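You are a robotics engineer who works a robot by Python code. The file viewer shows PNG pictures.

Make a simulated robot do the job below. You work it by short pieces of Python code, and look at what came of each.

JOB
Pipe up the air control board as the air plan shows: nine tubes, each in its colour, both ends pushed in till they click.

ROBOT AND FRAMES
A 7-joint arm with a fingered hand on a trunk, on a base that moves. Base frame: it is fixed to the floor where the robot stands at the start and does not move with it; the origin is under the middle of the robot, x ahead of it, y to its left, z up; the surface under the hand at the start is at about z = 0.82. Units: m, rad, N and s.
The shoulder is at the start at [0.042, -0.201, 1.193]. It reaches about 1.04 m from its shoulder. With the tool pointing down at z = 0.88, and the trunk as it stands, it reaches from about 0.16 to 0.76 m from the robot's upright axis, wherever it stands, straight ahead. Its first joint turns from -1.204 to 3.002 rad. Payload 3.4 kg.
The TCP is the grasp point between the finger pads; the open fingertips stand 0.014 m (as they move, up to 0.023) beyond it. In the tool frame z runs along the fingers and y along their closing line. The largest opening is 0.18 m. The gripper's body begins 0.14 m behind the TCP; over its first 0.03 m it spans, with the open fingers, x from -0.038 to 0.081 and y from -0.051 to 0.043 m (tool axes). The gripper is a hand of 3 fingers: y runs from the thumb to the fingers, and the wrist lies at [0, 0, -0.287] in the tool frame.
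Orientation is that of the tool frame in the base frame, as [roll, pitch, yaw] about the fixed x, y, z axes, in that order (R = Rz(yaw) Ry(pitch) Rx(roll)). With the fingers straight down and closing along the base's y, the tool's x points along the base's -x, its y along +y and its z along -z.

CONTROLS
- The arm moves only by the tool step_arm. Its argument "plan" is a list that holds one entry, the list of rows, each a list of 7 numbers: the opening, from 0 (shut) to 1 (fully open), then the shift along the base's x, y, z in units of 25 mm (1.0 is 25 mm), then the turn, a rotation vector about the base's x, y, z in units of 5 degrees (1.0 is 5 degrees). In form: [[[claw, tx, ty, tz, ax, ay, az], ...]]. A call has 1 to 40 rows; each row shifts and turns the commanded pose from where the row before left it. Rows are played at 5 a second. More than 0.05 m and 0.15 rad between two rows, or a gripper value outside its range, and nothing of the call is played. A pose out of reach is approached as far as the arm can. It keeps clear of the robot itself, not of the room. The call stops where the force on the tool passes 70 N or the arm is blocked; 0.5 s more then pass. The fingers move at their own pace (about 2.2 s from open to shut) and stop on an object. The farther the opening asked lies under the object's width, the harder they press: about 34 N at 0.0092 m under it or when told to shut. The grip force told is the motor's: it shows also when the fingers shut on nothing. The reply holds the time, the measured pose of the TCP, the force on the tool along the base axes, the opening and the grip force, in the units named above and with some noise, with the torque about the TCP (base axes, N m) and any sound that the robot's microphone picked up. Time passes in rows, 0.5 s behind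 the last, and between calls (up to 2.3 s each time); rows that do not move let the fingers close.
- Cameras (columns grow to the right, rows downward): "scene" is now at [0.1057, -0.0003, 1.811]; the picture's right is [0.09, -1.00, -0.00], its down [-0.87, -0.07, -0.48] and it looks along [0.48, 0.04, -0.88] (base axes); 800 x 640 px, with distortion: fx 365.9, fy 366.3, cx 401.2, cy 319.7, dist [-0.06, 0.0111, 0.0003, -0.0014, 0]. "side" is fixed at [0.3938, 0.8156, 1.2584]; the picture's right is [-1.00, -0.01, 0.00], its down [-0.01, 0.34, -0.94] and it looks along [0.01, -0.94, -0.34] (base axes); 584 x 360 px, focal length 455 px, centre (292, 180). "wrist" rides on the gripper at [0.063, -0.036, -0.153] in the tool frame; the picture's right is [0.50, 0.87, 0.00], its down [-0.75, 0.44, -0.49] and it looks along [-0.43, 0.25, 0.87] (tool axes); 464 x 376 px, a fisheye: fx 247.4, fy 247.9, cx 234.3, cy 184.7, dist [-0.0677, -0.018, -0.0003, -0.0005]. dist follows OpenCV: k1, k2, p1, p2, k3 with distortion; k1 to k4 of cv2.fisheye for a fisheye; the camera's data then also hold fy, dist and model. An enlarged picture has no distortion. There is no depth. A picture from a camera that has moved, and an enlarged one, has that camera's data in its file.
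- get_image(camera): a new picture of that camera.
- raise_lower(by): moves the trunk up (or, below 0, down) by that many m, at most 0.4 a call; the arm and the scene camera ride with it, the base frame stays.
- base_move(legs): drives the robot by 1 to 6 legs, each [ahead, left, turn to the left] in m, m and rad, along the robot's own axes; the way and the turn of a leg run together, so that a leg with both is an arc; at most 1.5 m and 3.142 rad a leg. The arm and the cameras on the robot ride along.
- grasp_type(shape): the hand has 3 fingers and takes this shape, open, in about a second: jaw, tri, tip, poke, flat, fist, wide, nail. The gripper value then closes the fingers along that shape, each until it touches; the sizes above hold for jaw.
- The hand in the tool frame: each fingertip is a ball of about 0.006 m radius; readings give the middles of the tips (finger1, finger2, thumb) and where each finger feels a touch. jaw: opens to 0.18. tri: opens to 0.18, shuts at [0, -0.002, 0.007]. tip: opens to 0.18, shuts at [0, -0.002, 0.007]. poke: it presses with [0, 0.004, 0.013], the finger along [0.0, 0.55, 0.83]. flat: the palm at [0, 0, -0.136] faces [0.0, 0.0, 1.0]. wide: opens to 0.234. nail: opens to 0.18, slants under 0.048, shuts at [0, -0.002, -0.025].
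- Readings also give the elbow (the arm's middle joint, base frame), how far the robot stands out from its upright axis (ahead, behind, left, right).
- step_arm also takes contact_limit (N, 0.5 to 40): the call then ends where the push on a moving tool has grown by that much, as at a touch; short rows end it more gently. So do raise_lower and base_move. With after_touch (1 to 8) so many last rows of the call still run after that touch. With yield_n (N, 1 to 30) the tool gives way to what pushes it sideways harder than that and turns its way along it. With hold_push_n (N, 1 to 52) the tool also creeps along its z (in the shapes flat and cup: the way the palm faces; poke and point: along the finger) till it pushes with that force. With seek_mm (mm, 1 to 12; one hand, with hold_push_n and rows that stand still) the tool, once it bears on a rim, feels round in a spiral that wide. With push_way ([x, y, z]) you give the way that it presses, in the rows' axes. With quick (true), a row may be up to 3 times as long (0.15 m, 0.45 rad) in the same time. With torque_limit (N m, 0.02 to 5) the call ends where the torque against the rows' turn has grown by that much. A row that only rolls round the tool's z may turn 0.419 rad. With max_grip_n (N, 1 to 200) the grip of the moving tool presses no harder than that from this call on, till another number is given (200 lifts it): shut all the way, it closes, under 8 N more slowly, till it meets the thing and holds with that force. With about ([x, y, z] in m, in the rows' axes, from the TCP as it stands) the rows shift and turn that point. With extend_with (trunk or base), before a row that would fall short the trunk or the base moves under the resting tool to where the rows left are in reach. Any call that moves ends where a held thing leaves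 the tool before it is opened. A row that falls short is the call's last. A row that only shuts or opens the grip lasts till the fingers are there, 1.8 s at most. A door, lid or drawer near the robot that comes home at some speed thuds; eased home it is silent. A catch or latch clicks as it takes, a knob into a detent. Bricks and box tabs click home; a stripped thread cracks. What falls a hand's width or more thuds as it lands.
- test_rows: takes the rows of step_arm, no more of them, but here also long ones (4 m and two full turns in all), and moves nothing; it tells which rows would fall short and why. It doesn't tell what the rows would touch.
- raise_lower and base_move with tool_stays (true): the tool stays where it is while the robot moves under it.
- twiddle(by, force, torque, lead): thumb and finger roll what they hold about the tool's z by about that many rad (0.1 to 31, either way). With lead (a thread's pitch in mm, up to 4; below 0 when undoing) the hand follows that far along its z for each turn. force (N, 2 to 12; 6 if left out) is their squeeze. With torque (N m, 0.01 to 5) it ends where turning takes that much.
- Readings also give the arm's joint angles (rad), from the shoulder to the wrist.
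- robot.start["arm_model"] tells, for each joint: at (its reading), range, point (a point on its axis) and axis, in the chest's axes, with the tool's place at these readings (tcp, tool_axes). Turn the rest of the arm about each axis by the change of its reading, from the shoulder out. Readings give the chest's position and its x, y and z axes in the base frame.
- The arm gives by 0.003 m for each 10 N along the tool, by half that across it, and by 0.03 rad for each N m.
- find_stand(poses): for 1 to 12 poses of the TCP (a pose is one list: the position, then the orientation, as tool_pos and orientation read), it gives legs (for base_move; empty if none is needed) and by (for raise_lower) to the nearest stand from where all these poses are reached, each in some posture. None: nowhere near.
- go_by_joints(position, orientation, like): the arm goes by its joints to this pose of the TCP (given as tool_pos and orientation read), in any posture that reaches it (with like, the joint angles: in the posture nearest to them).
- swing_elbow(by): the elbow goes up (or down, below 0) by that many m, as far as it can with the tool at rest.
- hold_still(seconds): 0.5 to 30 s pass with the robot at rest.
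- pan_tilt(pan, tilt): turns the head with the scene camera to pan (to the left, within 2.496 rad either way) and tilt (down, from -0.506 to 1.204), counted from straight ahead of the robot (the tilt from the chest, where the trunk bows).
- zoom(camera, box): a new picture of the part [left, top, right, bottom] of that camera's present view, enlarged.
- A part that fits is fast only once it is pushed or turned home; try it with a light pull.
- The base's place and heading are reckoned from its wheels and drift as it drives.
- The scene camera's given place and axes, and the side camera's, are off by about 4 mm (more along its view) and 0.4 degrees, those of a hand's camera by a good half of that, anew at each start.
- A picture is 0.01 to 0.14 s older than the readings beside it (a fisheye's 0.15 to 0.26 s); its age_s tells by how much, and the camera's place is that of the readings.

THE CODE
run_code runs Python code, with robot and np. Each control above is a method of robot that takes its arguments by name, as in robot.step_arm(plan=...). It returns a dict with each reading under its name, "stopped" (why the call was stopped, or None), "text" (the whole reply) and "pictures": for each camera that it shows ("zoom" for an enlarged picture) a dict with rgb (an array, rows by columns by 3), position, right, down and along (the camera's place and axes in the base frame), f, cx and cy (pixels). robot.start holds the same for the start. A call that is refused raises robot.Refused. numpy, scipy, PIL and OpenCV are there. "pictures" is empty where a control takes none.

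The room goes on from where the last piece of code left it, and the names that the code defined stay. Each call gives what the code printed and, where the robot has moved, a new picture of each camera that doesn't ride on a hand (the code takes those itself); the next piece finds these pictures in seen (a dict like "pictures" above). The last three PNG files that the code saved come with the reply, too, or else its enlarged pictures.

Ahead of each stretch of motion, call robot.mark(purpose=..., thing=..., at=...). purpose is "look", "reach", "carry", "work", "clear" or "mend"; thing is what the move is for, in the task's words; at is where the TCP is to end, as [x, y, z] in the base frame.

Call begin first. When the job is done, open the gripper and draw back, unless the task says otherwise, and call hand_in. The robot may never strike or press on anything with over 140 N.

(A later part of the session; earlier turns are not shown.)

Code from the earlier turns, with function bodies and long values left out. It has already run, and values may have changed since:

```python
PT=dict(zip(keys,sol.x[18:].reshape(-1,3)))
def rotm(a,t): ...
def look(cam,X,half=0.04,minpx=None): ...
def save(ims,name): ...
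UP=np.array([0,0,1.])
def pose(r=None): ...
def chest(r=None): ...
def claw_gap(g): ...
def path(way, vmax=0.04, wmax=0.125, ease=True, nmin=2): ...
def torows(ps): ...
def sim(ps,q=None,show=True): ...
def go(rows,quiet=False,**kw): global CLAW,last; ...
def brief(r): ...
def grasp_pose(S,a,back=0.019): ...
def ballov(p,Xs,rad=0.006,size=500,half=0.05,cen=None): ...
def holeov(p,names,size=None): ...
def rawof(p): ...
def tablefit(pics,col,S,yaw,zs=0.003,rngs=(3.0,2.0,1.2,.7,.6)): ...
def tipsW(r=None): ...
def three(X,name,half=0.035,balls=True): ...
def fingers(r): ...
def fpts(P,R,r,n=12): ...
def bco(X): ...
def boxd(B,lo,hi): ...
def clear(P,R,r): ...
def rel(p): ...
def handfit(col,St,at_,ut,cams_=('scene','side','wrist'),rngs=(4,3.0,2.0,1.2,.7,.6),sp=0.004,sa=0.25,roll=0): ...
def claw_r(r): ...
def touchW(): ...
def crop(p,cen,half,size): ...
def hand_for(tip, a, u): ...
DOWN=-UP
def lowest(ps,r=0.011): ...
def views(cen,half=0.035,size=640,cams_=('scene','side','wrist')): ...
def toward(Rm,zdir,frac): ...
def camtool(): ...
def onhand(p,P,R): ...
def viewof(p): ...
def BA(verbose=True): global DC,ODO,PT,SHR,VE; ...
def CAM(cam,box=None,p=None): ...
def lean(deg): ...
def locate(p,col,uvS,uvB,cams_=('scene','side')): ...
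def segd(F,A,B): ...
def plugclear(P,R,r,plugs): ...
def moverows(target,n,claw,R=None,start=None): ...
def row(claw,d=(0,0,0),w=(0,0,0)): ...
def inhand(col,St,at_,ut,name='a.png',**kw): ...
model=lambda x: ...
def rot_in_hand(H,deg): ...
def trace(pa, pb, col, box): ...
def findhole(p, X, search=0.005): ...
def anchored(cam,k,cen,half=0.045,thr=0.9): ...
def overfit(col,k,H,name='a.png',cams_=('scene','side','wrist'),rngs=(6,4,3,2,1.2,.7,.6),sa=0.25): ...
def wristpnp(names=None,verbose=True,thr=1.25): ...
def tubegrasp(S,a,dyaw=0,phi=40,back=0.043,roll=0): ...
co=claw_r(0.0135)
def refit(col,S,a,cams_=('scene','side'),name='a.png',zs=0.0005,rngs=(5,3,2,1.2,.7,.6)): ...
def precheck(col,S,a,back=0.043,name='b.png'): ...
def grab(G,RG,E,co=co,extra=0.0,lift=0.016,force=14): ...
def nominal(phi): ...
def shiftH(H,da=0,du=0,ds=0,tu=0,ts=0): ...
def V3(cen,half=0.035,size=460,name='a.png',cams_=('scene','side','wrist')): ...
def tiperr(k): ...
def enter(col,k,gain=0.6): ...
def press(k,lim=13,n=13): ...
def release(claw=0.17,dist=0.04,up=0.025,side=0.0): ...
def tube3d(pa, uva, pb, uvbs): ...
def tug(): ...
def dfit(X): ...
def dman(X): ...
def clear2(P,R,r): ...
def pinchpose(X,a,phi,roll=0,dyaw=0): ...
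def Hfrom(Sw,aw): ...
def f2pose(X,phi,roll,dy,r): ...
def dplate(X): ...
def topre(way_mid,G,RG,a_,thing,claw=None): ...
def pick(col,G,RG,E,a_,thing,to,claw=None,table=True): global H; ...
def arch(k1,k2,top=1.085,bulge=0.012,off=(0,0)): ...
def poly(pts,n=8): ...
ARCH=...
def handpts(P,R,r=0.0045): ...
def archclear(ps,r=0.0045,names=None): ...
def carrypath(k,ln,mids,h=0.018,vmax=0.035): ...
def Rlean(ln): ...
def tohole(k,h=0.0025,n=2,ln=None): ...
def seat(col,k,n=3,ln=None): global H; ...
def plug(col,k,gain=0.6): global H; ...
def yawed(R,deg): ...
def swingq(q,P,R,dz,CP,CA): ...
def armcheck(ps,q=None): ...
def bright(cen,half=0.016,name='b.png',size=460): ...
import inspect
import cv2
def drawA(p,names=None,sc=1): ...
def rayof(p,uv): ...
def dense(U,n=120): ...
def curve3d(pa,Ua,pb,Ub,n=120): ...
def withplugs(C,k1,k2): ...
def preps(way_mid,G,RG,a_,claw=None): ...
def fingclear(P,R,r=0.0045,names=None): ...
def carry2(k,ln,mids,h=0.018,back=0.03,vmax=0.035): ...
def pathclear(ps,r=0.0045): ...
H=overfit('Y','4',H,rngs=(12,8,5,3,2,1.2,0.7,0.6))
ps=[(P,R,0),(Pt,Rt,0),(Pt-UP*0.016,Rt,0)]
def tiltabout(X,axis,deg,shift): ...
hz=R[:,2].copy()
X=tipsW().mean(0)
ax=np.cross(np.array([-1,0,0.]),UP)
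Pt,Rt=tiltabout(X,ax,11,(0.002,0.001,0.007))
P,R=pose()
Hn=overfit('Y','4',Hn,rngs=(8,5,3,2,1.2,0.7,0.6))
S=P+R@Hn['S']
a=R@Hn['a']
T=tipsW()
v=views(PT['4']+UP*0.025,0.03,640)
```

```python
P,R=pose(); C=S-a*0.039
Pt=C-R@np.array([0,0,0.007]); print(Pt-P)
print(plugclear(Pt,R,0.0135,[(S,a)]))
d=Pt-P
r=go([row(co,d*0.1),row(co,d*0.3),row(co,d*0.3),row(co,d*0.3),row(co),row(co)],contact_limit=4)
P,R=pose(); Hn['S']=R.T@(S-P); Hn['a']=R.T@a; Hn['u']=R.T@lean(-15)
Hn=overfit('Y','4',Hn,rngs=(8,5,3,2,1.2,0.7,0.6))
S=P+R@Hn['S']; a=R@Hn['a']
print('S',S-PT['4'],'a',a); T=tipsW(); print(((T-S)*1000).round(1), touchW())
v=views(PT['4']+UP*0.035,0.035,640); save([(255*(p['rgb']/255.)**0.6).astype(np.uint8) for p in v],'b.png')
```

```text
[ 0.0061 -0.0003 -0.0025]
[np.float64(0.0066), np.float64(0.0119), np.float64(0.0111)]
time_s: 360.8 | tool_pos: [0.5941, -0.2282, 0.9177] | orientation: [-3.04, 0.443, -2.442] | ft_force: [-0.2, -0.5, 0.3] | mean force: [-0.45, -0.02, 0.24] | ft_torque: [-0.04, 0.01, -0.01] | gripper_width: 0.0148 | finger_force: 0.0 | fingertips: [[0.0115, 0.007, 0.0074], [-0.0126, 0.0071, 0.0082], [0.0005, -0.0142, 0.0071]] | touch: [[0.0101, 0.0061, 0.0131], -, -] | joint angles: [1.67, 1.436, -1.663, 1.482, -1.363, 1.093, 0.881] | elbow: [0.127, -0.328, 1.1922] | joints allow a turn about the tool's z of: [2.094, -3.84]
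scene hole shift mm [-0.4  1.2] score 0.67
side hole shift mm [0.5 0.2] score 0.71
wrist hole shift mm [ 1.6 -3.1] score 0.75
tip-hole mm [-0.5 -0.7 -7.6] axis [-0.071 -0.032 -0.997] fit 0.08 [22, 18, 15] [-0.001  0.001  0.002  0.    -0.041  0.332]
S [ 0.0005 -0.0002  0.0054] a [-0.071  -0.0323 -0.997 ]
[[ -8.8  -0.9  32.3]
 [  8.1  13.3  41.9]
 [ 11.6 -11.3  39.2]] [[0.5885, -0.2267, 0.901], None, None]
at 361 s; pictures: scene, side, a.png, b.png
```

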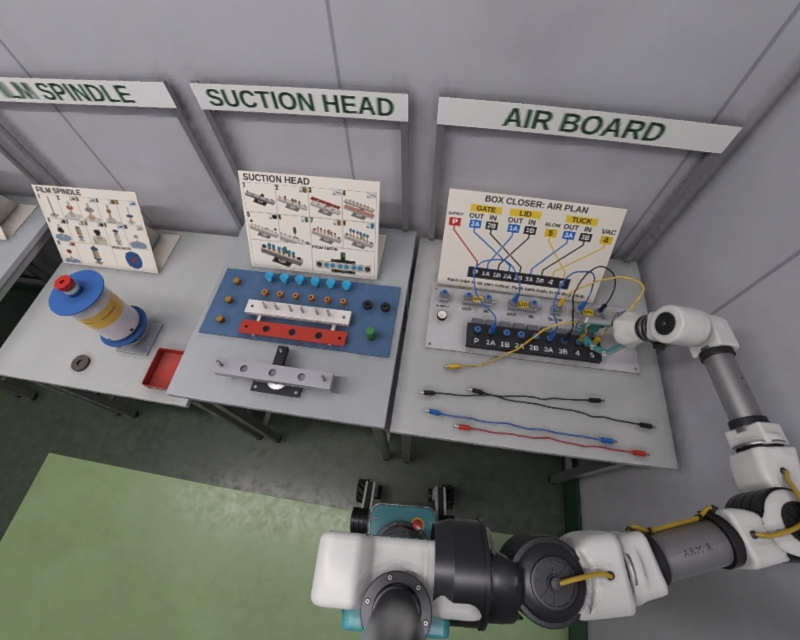

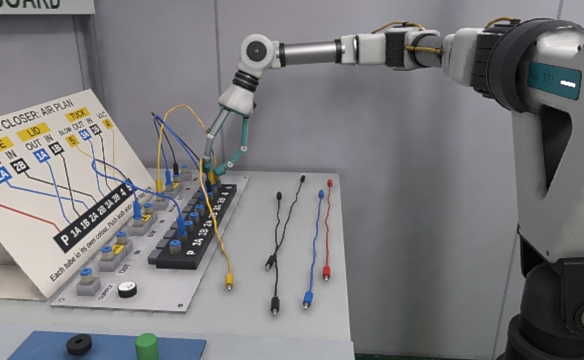

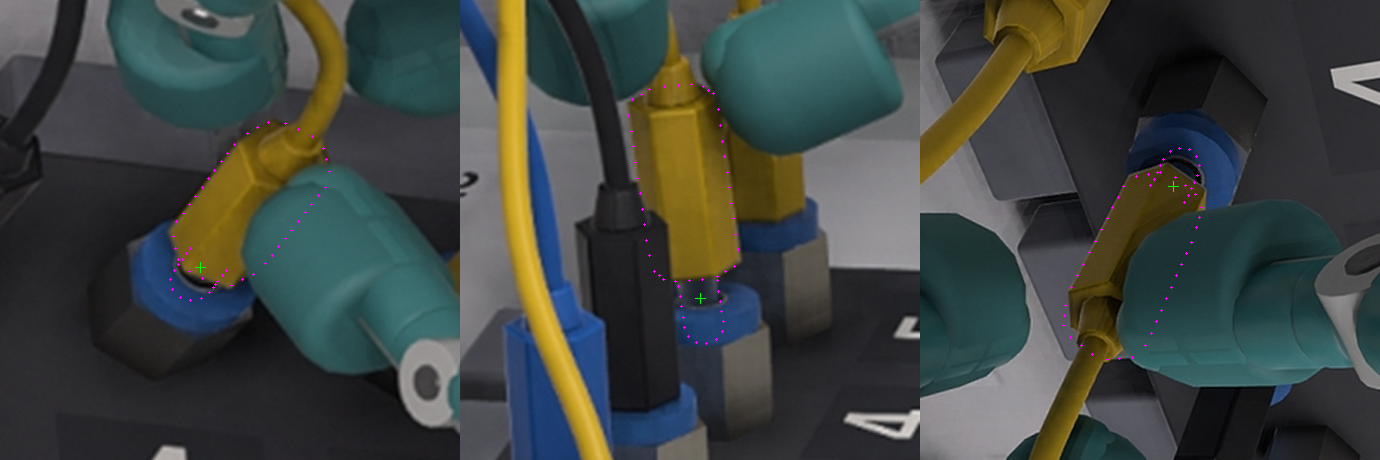

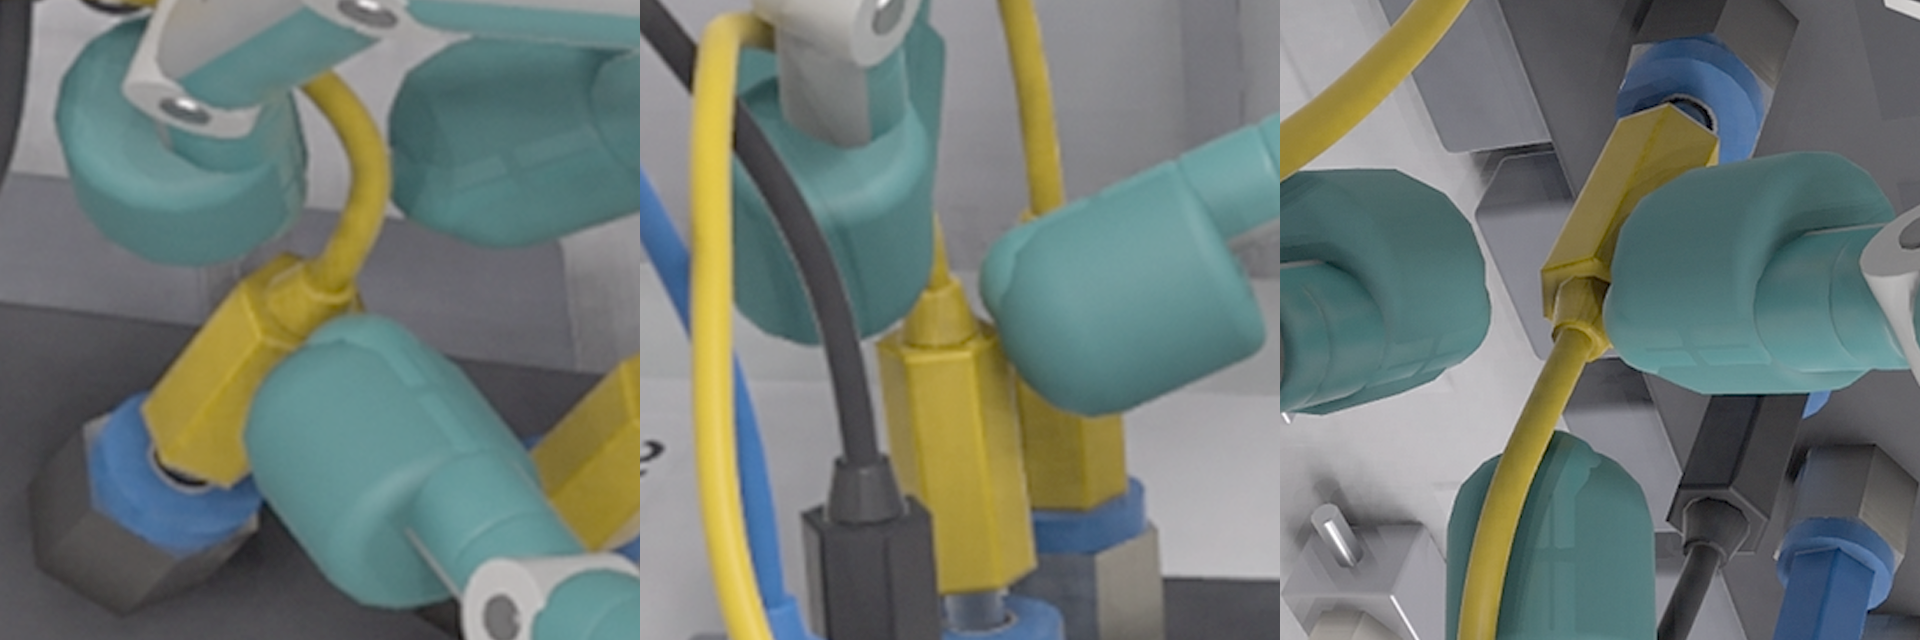

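```python
robot.mark(purpose='work',thing='yellow plug into port 4',at=[0.592,-0.229,0.91])
r=go([row(0),row(0),row(0,(-0.001,-0.0005,0)),row(0,(-0.001,-0.0003,0))],max_grip_n=14)
print(((tipsW()-S)*1000).round(1))
r=go([row(0,-UP*0.002)]*9,contact_limit=14,max_grip_n=14); ok='snap' in r['text']; print('snap',ok)
if ok: tug()
bright(PT['4']+UP*0.018,half=0.03)
```

```text
time_s: 362.6 | tool_pos: [0.5935, -0.2285, 0.9191] | orientation: [-3.04, 0.443, -2.442] | ft_force: [0.5, -0.1, 2.6] | ft_torque: [-0.01, -0.01, 0.03] | gripper_width: 0.0 | finger_force: 5.3 | fingertips: [[0.0054, 0.004, 0.0053], [-0.006, 0.0047, 0.0092], [0.0001, -0.0044, 0.008]] | touch: [[0.0048, 0.0029, 0.0113], -, -] | joint angles: [1.67, 1.442, -1.662, 1.485, -1.361, 1.093, 0.88] | elbow: [0.1249, -0.3276, 1.1916] | joints allow a turn about the tool's z of: [2.094, -3.84]
[[-4.2 -0.4 38.5]
 [ 4.8  7.5 39.8]
 [ 5.7 -3.5 39.1]]
time_s: 365.0 | tool_pos: [0.5926, -0.2304, 0.9151] | orientation: [-3.036, 0.454, -2.44] | ft_force: [-1.2, -0.8, 5.6] | ft_torque: [0.03, 0.02, 0.0] | gripper_width: 0.0 | finger_force: 5.2 | fingertips: [[0.0054, 0.004, 0.0053], [-0.0062, 0.006, 0.0077], [0.0001, -0.0044, 0.008]] | touch: [[0.005, 0.004, 0.0121], -, -] | joint angles: [1.651, 1.445, -1.655, 1.485, -1.356, 1.075, 0.871] | elbow: [0.1238, -0.3285, 1.1892] | joints allow a turn about the tool's z of: [2.094, -3.84] | stopped in row 9: the force on the tool changed by as much as was asked; the commanded pose now lies on the row's line, as far along as the tool got
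snap False
at 365 s; pictures: scene, side, b.png
```

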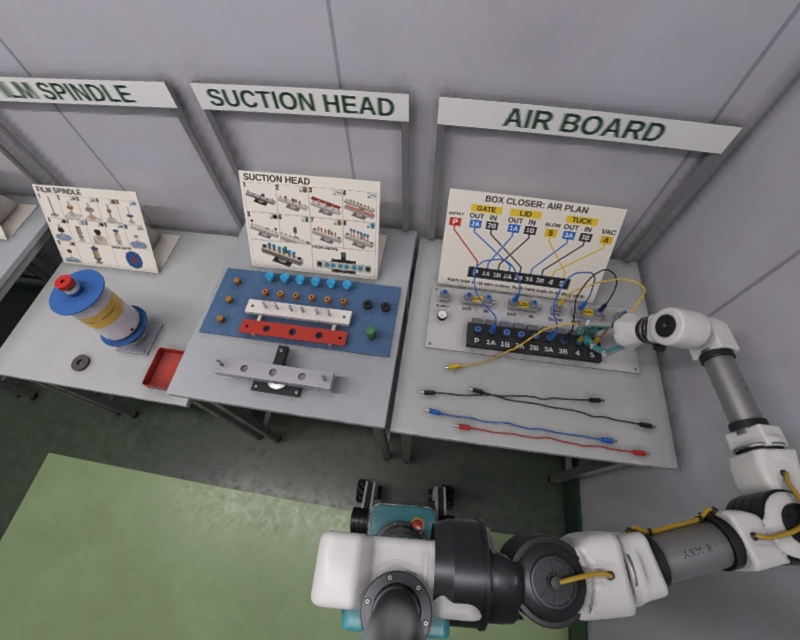

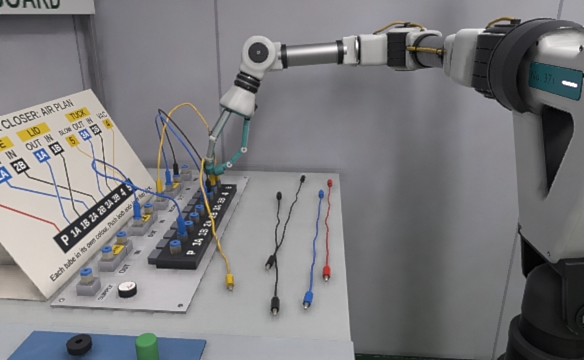

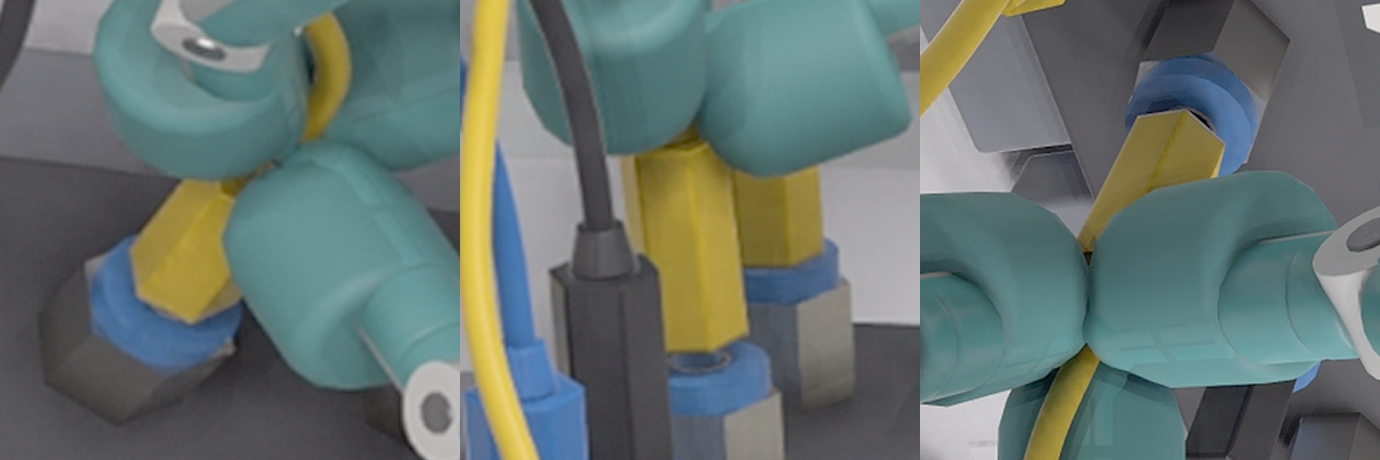

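```python
r=go([row(0,(-0.0002,0,-0.002))]*7,contact_limit=16,max_grip_n=20); ok='snap' in r['text']; print('snap',ok)
if ok: tug()
bright(PT['4']+UP*0.018,half=0.03)
```

```text
time_s: 366.7 | tool_pos: [0.5929, -0.2282, 0.9108] | orientation: [-3.037, 0.454, -2.44] | ft_force: [-2.2, -1.4, 17.2] | ft_torque: [0.01, -0.03, 0.04] | gripper_width: 0.0 | finger_force: 4.8 | fingertips: [[0.0054, 0.004, 0.0053], [-0.0061, 0.0055, 0.0079], [0.0001, -0.0044, 0.008]] | touch: [[0.0046, 0.0036, 0.0119], [-0.0026, 0.0029, 0.011], [-0.0005, -0.0008, 0.0101]] | joint angles: [1.635, 1.443, -1.656, 1.482, -1.353, 1.059, 0.866] | elbow: [0.1225, -0.3286, 1.1867] | joints allow a turn about the tool's z of: [2.094, -3.84] | heard: snap
snap True
tug [0.5919, -0.2294, 0.9139] [-0.2, -0.6, 0.3] stopped in row 6: the force on the tool changed by as much as was asked; the commanded pose now lies on the row's line, as far along as the tool got
at 369 s; pictures: scene, side, b.png
```

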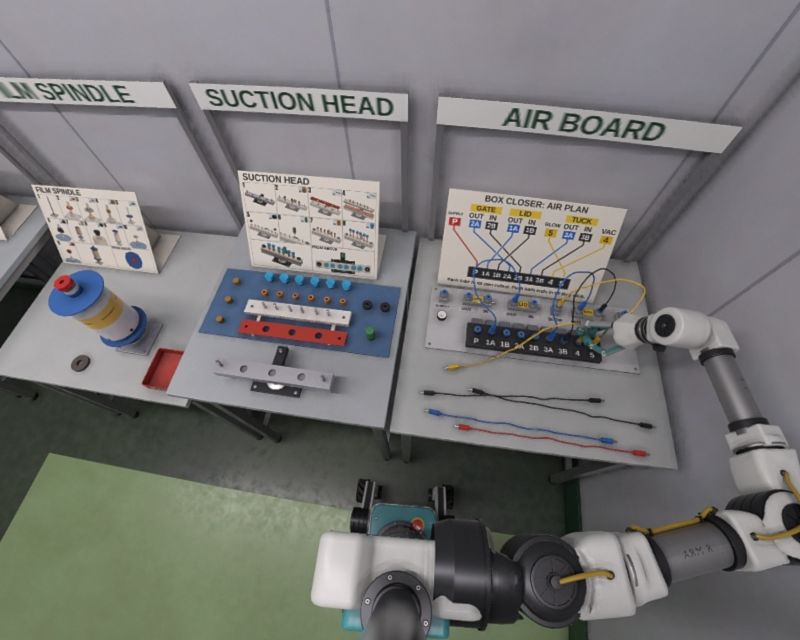

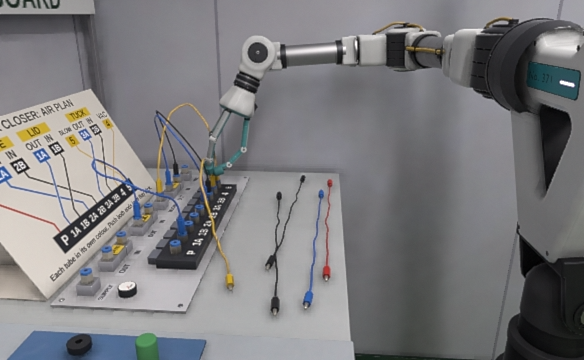

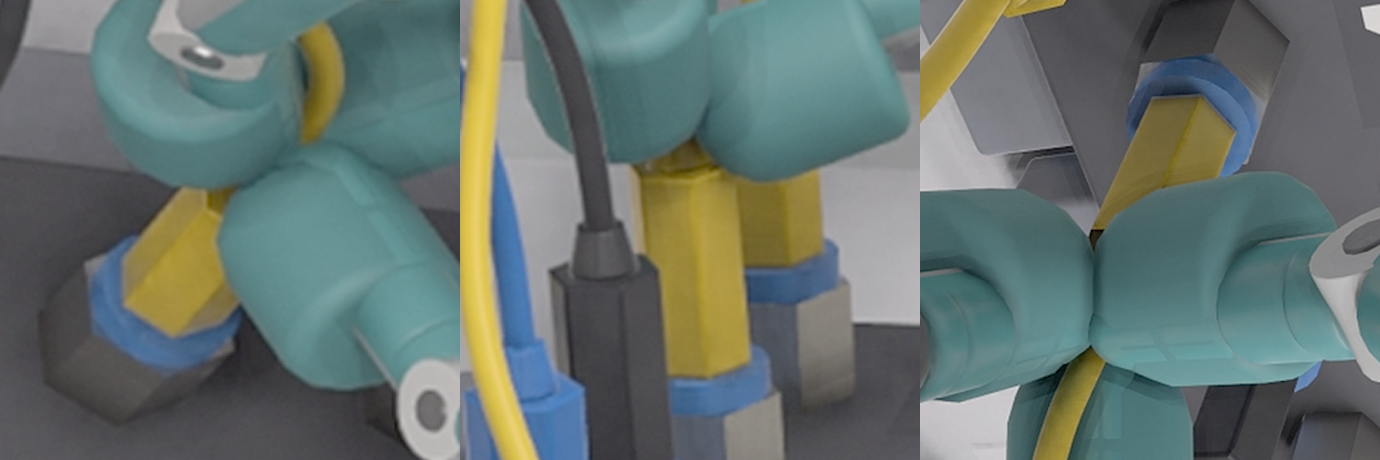

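```python
r=release(claw=0.15,dist=0.045,up=0.022)
pl=look('scene',(0.51,0.08,0.827),0.09); pls=look('side',(0.51,0.08,0.827),0.09)
save([pl['rgb'],pls['rgb']],'b.png')
pa=look('scene',(0.66,-0.22,0.96),0.22); pb=look('side',(0.66,-0.22,0.96),0.22); save([pa['rgb'],cv2.resize(pb['rgb'],None,fx=1.3,fy=1.3)],'c.png')
```

```text
released [0.5444, -0.2351, 0.936] [-0.3, 0.3, 0.2] None False
at 372 s; pictures: scene, side, b.png, c.png
```

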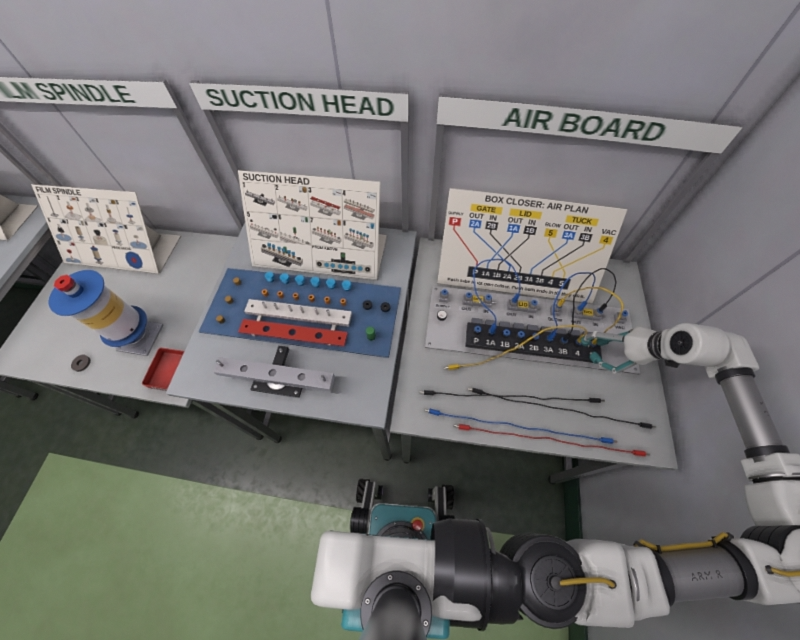

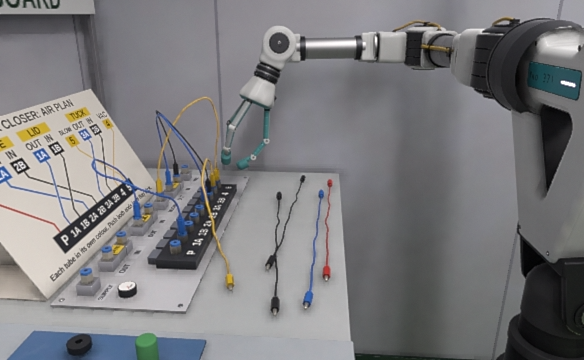

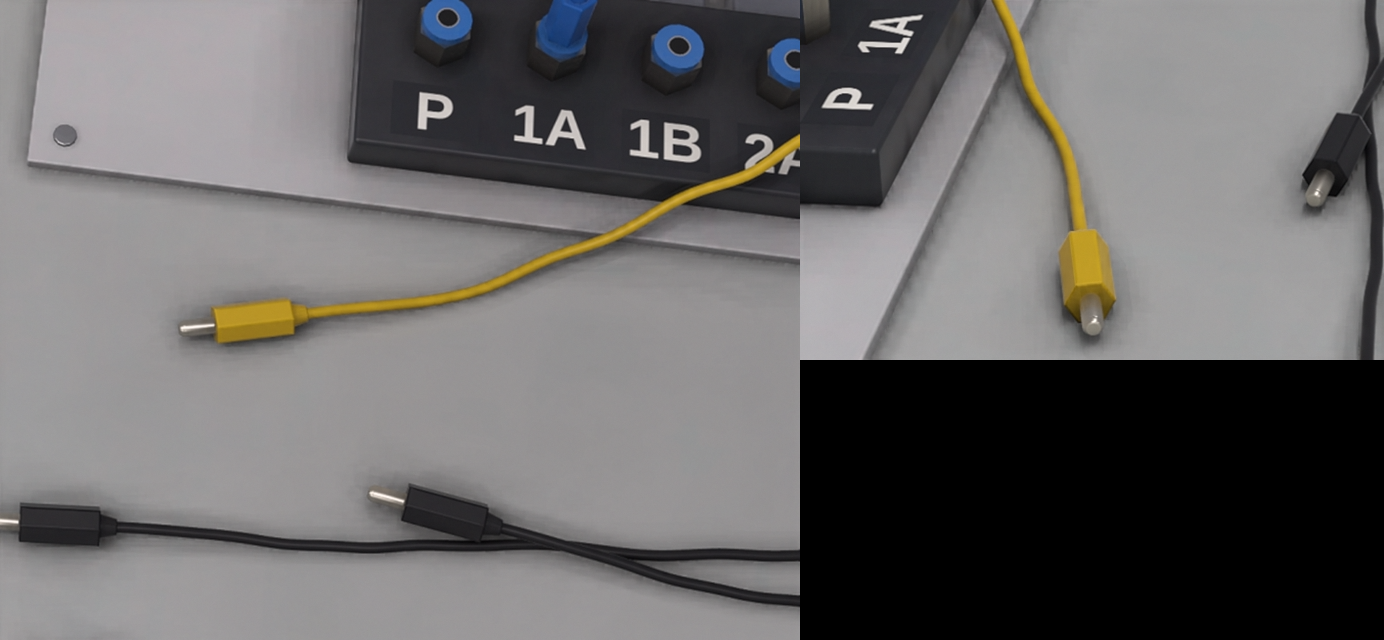

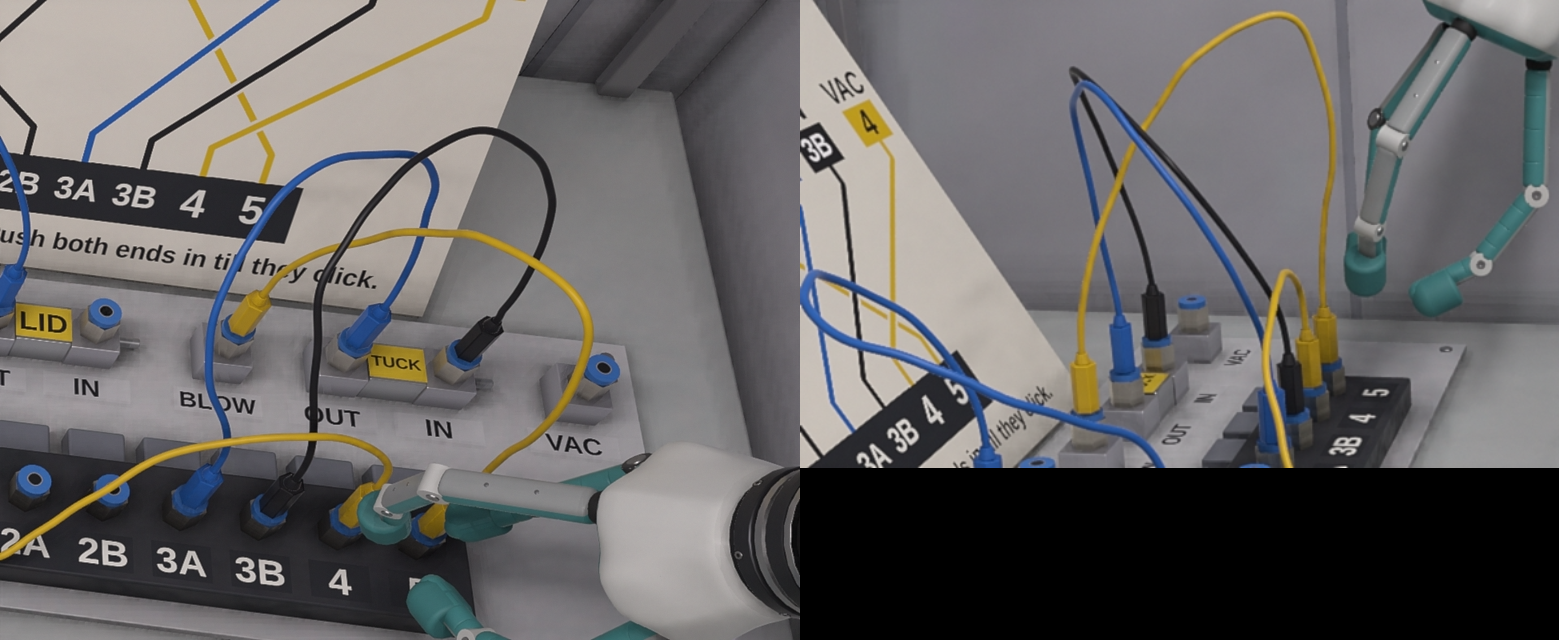

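```python
def SB(U): return (np.array(U,float)-[800,0])/1.3
Ya=np.array([(262,293),(295,262),(350,240),(410,231),(470,236),(530,262),(575,295),(588,335),(577,385),(548,425),(505,453),(475,485),(452,503)])
Yb=SB([(1082,355),(1085,290),(1102,220),(1135,145),(1185,65),(1235,30),(1280,15),(1305,40),(1325,100),(1333,160),(1326,230),(1323,308)])
Yc=curve3d(pa,Ya,pb,Yb); ARCH['Y1']=withplugs(Yc,'BL','5'); print(Yc[::5].round(3))
Ka=np.array([(296,478),(313,440),(316,370),(322,295),(345,238),(385,185),(435,145),(480,130),(525,150),(551,195),(542,250),(520,295),(497,320)])
Kb=SB([(1289,355),(1278,300),(1245,245),(1200,190),(1150,135),(1105,90),(1075,68),(1076,80),(1095,120),(1125,175),(1143,235),(1151,285)])
Kc=curve3d(pa,Ka,pb,Kb); ARCH['K1']=withplugs(Kc,'3B','TI')
S_,a_,ims=locate(pl,'Y',(180,328),(308,313))
S_,a_=refit('Y',S_,a_,rngs=(3,2,1.2,.7,.6))
side_poly=[(1079-800,228),(1074-800,185),(1060-800,135),(1030-800,85),(1015-800,35),(997-800,0)]
for uv in [(320,312),(340,310),(380,306),(450,297)]: print(tube3d(pl,uv,pls,side_poly))
G,RG=tubegrasp(S_,a_,0,43,back=0.0445,roll=0); print(G,S_-a_*0.0445, plugclear(G,RG,0.0135,[(S_,a_)]),clear2(G,RG,0.0135))
```

```text
res mm [0.3 0.9 2.1] len 0.418
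[[ 0.709 -0.182  0.905]
 [ 0.7   -0.183  0.957]
 [ 0.681 -0.191  1.004]
 [ 0.659 -0.198  1.041]
 [ 0.636 -0.217  1.067]
 [ 0.608 -0.236  1.079]
 [ 0.586 -0.252  1.056]
 [ 0.579 -0.26   1.006]
 [ 0.584 -0.261  0.956]
 [ 0.589 -0.265  0.901]]
res mm [0.7 1.2 2. ] len 0.416
[ 0.5019  0.1453  0.827   1.7707 -0.0032 -0.0125] 0.04 [35, 34]
plug [ 0.5019  0.1453  0.827   1.7698 -0.0011 -0.0103] 0.04 [34, 34]
(np.float64(0.9931665734037819), array([0.5097, 0.1077, 0.8275]))
(np.float64(0.06687021443192567), array([0.5114, 0.1003, 0.8265]))
(np.float64(0.16030145136074883), array([0.5143, 0.0857, 0.826 ]))
(np.float64(0.4373629618590724), array([0.5207, 0.0599, 0.8235]))
[0.5112 0.0994 0.8368] [0.5107 0.1017 0.827 ] [np.float64(0.0094), np.float64(0.013), np.float64(0.013)] [[0.003  0.064 ]
 [0.     0.002 ]
 [0.0154 0.0704]]
at 372 s; pictures: a.png
```

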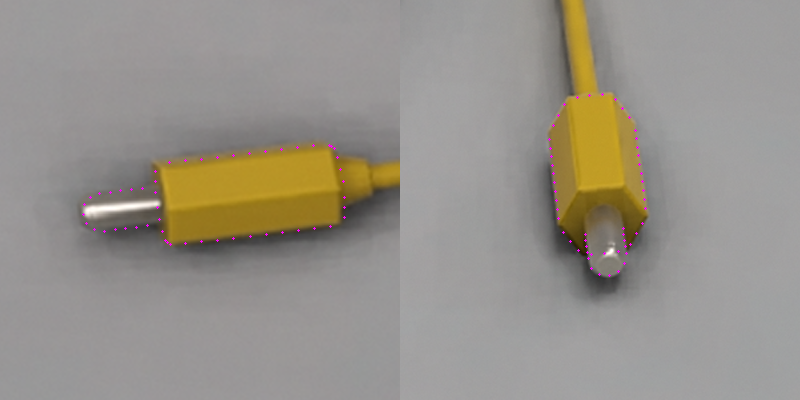

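```python
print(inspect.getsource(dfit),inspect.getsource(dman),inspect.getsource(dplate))
for k in ['Y1L','Y2L','K1L','K2L','K3L','B2L','B3L','B1L','RL','Y1R','K1R','K2R','RR','bootR','tipR']: PT.pop(k,None)
def mkgrasp(S,a,dy,phi,roll,r,back=0.0445):
    G,RG=tubegrasp(S,a,dy,phi,back=back,roll=roll)
    if roll: G=G+UP*(0.8273-min(f[0][2] for f in fpts(G,RG,r)))
    return G,RG
for dy in (0,-6,-12):
  for roll in (0,-4,-8):
    for phi in (43,46):
        G,RG=mkgrasp(S_,a_,dy,phi,roll,0.0125); F=fpts(G,RG,0.0125)
        print(dy,roll,phi,np.array(plugclear(G,RG,0.0125,[(S_,a_)])),clear2(G,RG,0.0125)[1],round(dplate(F[1]).min(),4),[round(f[0][2],4) for f in F])
```

```text
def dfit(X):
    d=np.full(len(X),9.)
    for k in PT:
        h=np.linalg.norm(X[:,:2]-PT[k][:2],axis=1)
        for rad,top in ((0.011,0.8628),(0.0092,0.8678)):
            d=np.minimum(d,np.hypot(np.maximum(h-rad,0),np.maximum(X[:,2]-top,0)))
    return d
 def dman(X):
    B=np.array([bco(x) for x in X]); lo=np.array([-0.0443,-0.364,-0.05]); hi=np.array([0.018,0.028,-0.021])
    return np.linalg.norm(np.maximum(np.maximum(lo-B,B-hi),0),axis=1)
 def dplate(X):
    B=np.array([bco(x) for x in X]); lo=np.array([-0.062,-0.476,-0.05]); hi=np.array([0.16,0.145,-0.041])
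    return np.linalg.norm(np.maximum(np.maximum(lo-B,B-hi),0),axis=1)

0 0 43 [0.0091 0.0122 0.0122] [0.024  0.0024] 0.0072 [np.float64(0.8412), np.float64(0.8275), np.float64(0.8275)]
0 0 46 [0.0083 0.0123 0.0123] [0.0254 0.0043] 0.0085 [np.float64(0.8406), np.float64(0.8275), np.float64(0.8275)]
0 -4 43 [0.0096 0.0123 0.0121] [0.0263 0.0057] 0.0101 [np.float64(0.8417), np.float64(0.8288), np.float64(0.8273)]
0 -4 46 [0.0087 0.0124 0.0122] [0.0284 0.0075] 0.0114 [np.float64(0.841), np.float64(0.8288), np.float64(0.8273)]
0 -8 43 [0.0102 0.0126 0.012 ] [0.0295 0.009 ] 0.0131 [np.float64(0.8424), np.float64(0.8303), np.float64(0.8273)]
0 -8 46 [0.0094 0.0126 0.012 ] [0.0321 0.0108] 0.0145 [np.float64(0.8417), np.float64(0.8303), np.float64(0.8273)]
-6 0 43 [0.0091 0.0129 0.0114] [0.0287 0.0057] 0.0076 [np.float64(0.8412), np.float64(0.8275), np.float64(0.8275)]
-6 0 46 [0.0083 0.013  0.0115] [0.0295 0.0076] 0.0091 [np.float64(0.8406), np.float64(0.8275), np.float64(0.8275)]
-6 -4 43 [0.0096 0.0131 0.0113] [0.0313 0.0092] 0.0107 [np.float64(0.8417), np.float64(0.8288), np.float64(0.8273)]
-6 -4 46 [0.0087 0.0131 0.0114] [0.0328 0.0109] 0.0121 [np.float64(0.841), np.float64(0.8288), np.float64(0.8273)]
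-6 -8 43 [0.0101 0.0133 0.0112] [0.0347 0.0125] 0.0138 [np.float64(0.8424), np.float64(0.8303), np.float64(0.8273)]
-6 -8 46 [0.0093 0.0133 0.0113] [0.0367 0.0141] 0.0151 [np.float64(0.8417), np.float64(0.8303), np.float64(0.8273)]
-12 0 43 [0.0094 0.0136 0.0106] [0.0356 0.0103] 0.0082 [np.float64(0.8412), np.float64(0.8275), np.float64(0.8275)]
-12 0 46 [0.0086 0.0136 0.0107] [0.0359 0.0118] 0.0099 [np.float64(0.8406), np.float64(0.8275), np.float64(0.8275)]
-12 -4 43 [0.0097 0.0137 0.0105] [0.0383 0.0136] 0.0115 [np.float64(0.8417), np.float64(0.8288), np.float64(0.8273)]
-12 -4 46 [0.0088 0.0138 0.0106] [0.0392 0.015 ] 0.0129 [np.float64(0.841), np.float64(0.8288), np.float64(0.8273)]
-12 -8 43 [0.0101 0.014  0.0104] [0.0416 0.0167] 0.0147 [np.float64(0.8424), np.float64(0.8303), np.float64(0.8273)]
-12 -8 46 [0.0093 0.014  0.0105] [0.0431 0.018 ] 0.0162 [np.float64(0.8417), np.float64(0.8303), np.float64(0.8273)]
at 372 s; pictures: none, as the robot has not moved
```

```python
G,RG=mkgrasp(S_,a_,-6,44,-3,0.0125); cl=claw_r(0.0125)
mids=[((0.495,-0.16,0.95),0.25),((0.485,-0.02,0.93),0.72)]
ps=preps(mids,G,RG,a_,cl); archclear(ps,r=0.02); armcheck(ps)
r=topre(mids,G,RG,a_,'yellow tube, left plug (for VAC)',claw=cl)
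if r: S2,a2=precheck('Y',S_,a_); print(S2-S_, tipsW())
```

```text
17 {('Y1', 'fing'): (0.019, 0), ('e', 'fing'): (0.028, 14)}
{('Y1', 'fore'): (0.036, 13), ('a', 'fore'): (0.044, 16), ('K1', 'fore'): (0.044, 16), ('wall', 'elbow'): (0.046, 1)} q [ 1.39  1.14 -1.72  1.63 -0.83  0.98  2.59] q6max 1.39 elbow [ 0.223 -0.291  1.137]
time_s: 376.5 | tool_pos: [0.5099, 0.0967, 0.853] | orientation: [2.614, -0.634, 2.391] | ft_force: [0.1, -0.3, 0.0] | mean force: [0.13, 0.38, 0.17] | ft_torque: [0.01, 0.02, -0.02] | gripper_width: 0.0141 | finger_force: 0.1 | fingertips: [[0.0113, 0.0059, 0.007], [-0.0122, 0.0069, 0.0068], [-0.0005, -0.0132, 0.0068]] | joint angles: [1.388, 1.154, -1.709, 1.649, -0.843, 0.976, 2.602] | elbow: [0.2221, -0.2915, 1.1426] | joints allow a turn about the tool's z of: [0.524, -5.76]
PRE [0.5109 0.0975 0.8532]
plug [ 0.5011  0.1438  0.8272  1.7663 -0.0023  0.0384] 0.04 [26]
[-0.0008 -0.0015  0.0002] [[0.5078 0.1105 0.8572]
 [0.5224 0.0978 0.8438]
 [0.4993 0.0956 0.8426]]
at 376 s; pictures: scene, side, c.png, b.png
```

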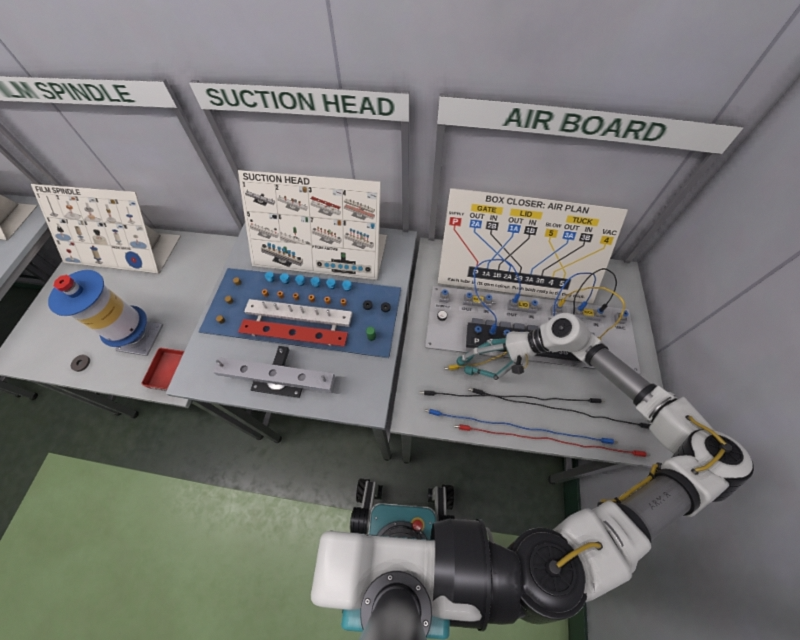

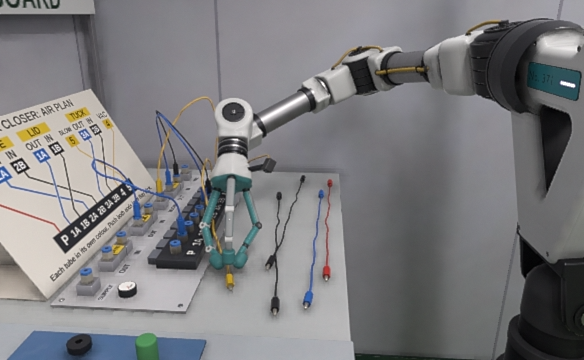

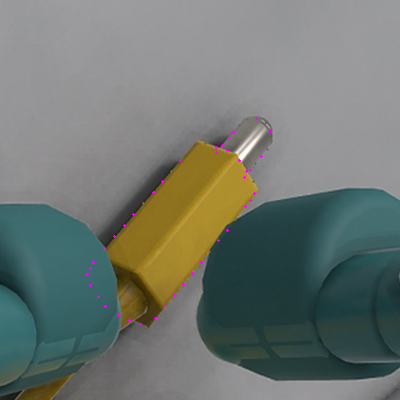

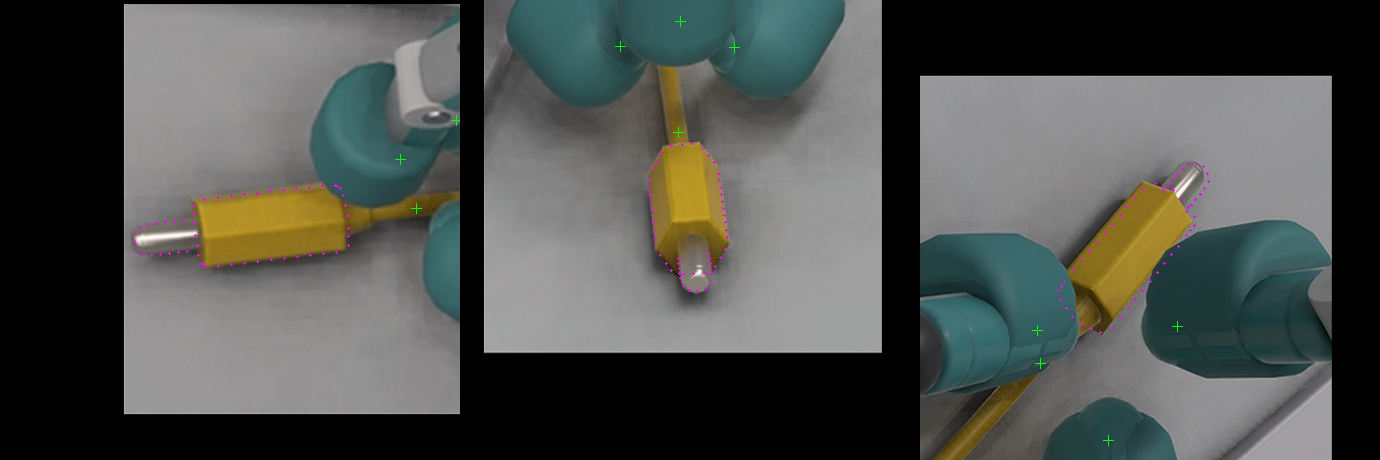

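```python
E=np.array([0.0005,0.001,0])
pick('Y',G,RG,E,a_,'yellow tube to VAC','VAC',claw=cl)
print(H)
for ln in (5,15,25):
    ps=carrypath('VAC',ln,[((0.47,0.03,0.96),0.22),((0.475,-0.15,1.06),0.6),((0.54,-0.315,1.11),0.9),((0.66,-0.385,1.08),1.0),((0.693,-0.388,1.01),1.0)])
    print(ln,ps[-1][0].round(3)); archclear(ps); armcheck(ps)
    tips=np.array([p[0]+p[1]@(H['S']+H['a']*0.013) for p in ps])
    print('plug tip to Y1',np.linalg.norm(tips[:,None]-ARCH['Y1'][None],axis=2).min().round(3))
```

```text
down [0.5097, 0.1005, 0.8389] [-0.2, -0.3, 1.4] [[0.5076, 0.1142, 0.8432], [0.5222, 0.1017, 0.8297], [0.4991, 0.1011, 0.8282]] [None, None, [0.5008, 0.1031, 0.8207]]
shut [0.5093, 0.1, 0.8345] [-1.2, -0.1, 5.8] [[0.5106, 0.1102, 0.8333], [0.518, 0.1047, 0.8273], [0.5066, 0.1055, 0.828]] []
up [0.5104, 0.0955, 0.8717] [[0.0035, 0.0036, 0.0081], [-0.0064, 0.0057, 0.0082], [0.0007, -0.0025, 0.0085]]
plug [0.5127 0.1458 0.8612] [-0.023  0.998 -0.055] roll 0.6 0.09 [28, 26, 14]
tips (along,up,side) [[-0.0414, 0.0063, -0.0023], [-0.0457, 0.0005, 0.0048], [-0.0449, 0.0019, -0.0059]] phi 40.8
{'S': array([0.0199, 0.0192, 0.0434]), 'a': array([0.527 , 0.3874, 0.7564]), 'u': array([ 0.66  ,  0.3742, -0.6515])}
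5 [ 0.69  -0.385  0.95 ]
26 {('e', 'fing'): (0.035, 0)}
{('wall', 'fore'): (0.035, 22), ('wall', 'elbow'): (0.047, 16)} q [ 1.66  1.37 -1.64  1.23 -1.64  0.81  1.08] q6max 1.66 elbow [ 0.151 -0.323  1.19 ]
plug tip to Y1 0.062
15 [ 0.689 -0.383  0.95 ]
26 {('e', 'fing'): (0.035, 0), ('K1', 'fing'): (0.037, 25)}
{('wall', 'elbow'): (0.049, 16)} q [ 1.7   1.34 -1.65  1.29 -1.86  0.89  1.41] q6max 1.7 elbow [ 0.162 -0.32   1.194]
plug tip to Y1 0.061
25 [ 0.69  -0.382  0.95 ]
26 {('e', 'fing'): (0.035, 0), ('K1', 'fing'): (0.033, 25), ('Y1', 'body'): (0.022, 25)}
{} q [ 1.73  1.29 -1.67  1.32 -2.01  1.    1.7 ] q6max 1.75 elbow [ 0.179 -0.313  1.199]
plug tip to Y1 0.061
at 381 s; pictures: scene, side, b.png, a.png
```

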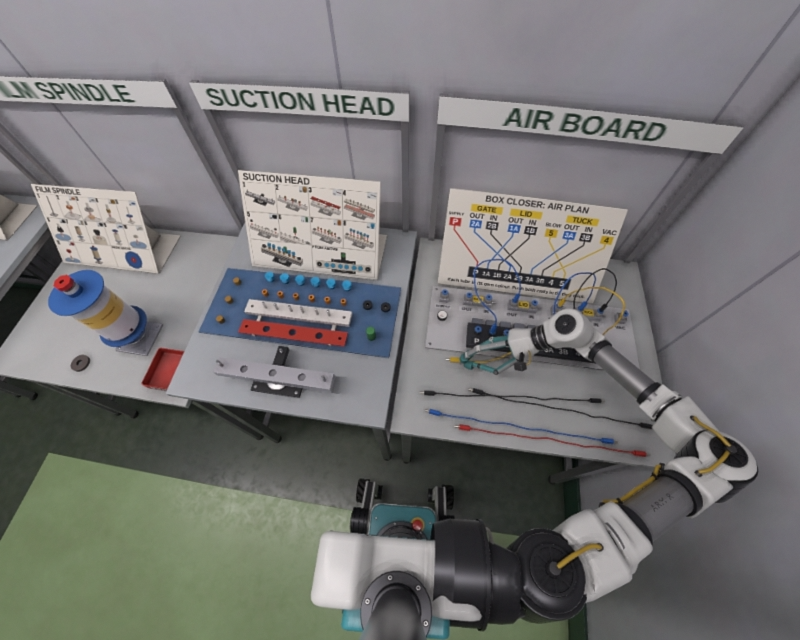

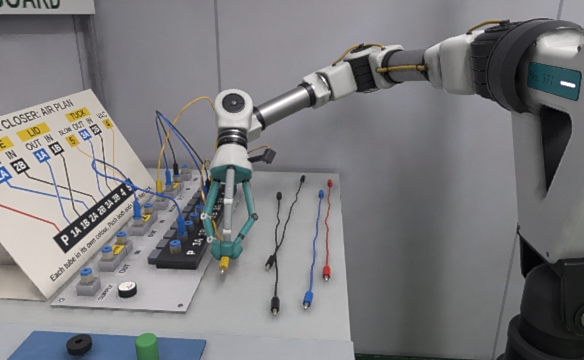

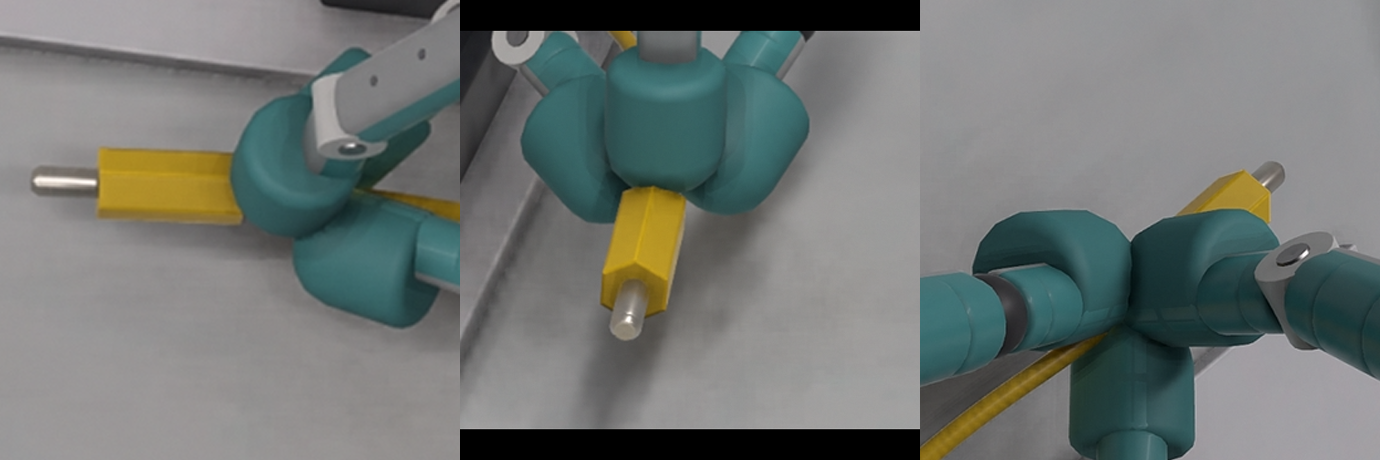

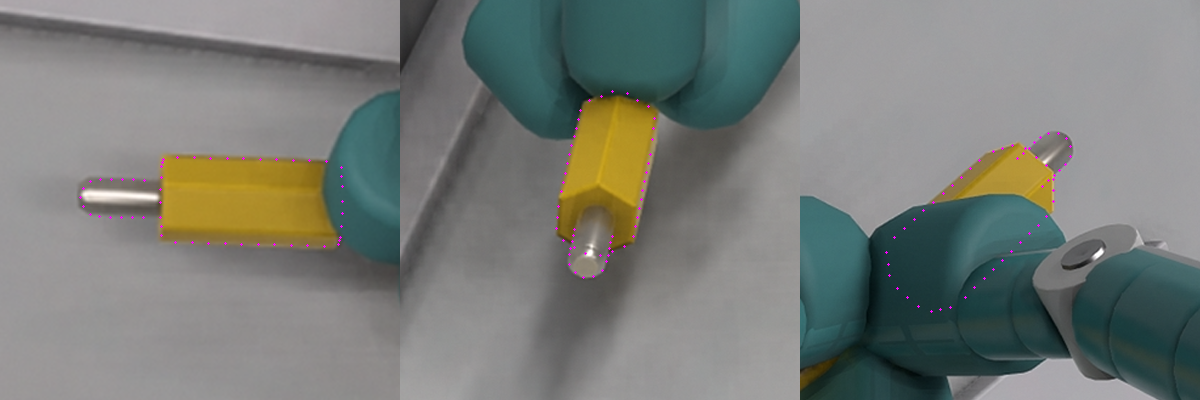

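```python
ps=carrypath('VAC',14,[((0.47,0.02,0.96),0.22),((0.475,-0.15,1.06),0.6),((0.54,-0.315,1.115),0.9),((0.66,-0.383,1.085),1.0),((0.691,-0.385,1.01),1.0)])
t=robot.test_rows(plan=[torows(ps)])['text']; print(t[:60])
r=go(torows(ps)+[row(0)]*2)
H=overfit('Y','VAC',H,rngs=(12,8,5,3,2,1.2,0.7,0.6))
pa=look('scene',(0.66,-0.3,0.98),0.22); pb=look('side',(0.66,-0.3,0.98),0.22); save([pa['rgb'],cv2.resize(pb['rgb'],None,fx=1.3,fy=1.3)],'b.png')
```

```text
every row is in reach
fingertips at the last pose, as now be
time_s: 386.7 | tool_pos: [0.6908, -0.3848, 0.9486] | orientation: [-2.673, 0.553, -2.774] | ft_force: [-0.4, 0.1, 0.0] | mean force: [-0.34, 0.23, -0.64] | ft_torque: [-0.01, -0.01, -0.01] | gripper_width: 0.0 | finger_force: 6.7 | fingertips: [[0.0019, 0.0045, 0.0078], [-0.0058, 0.0055, 0.0077], [0.0007, -0.0025, 0.0085]] | joint angles: [1.669, 1.351, -1.602, 1.302, -1.857, 0.904, 1.389] | elbow: [0.1567, -0.315, 1.1917] | joints allow a turn about the tool's z of: [1.571, -4.363]
scene hole shift mm [0.3 0.1] score 1.71
side hole shift mm [0.2 0.2] score 0.68
wrist hole shift mm [ 0.2 -1.7] score 1.91
tip-hole mm [-1.5  9.6 19.8] axis [-0.04   0.19  -0.981] fit 0.07 [22, 31, 5] [-0.002  0.001  0.001  0.094  0.17  -0.477]
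at 387 s; pictures: scene, side, a.png, b.png
```

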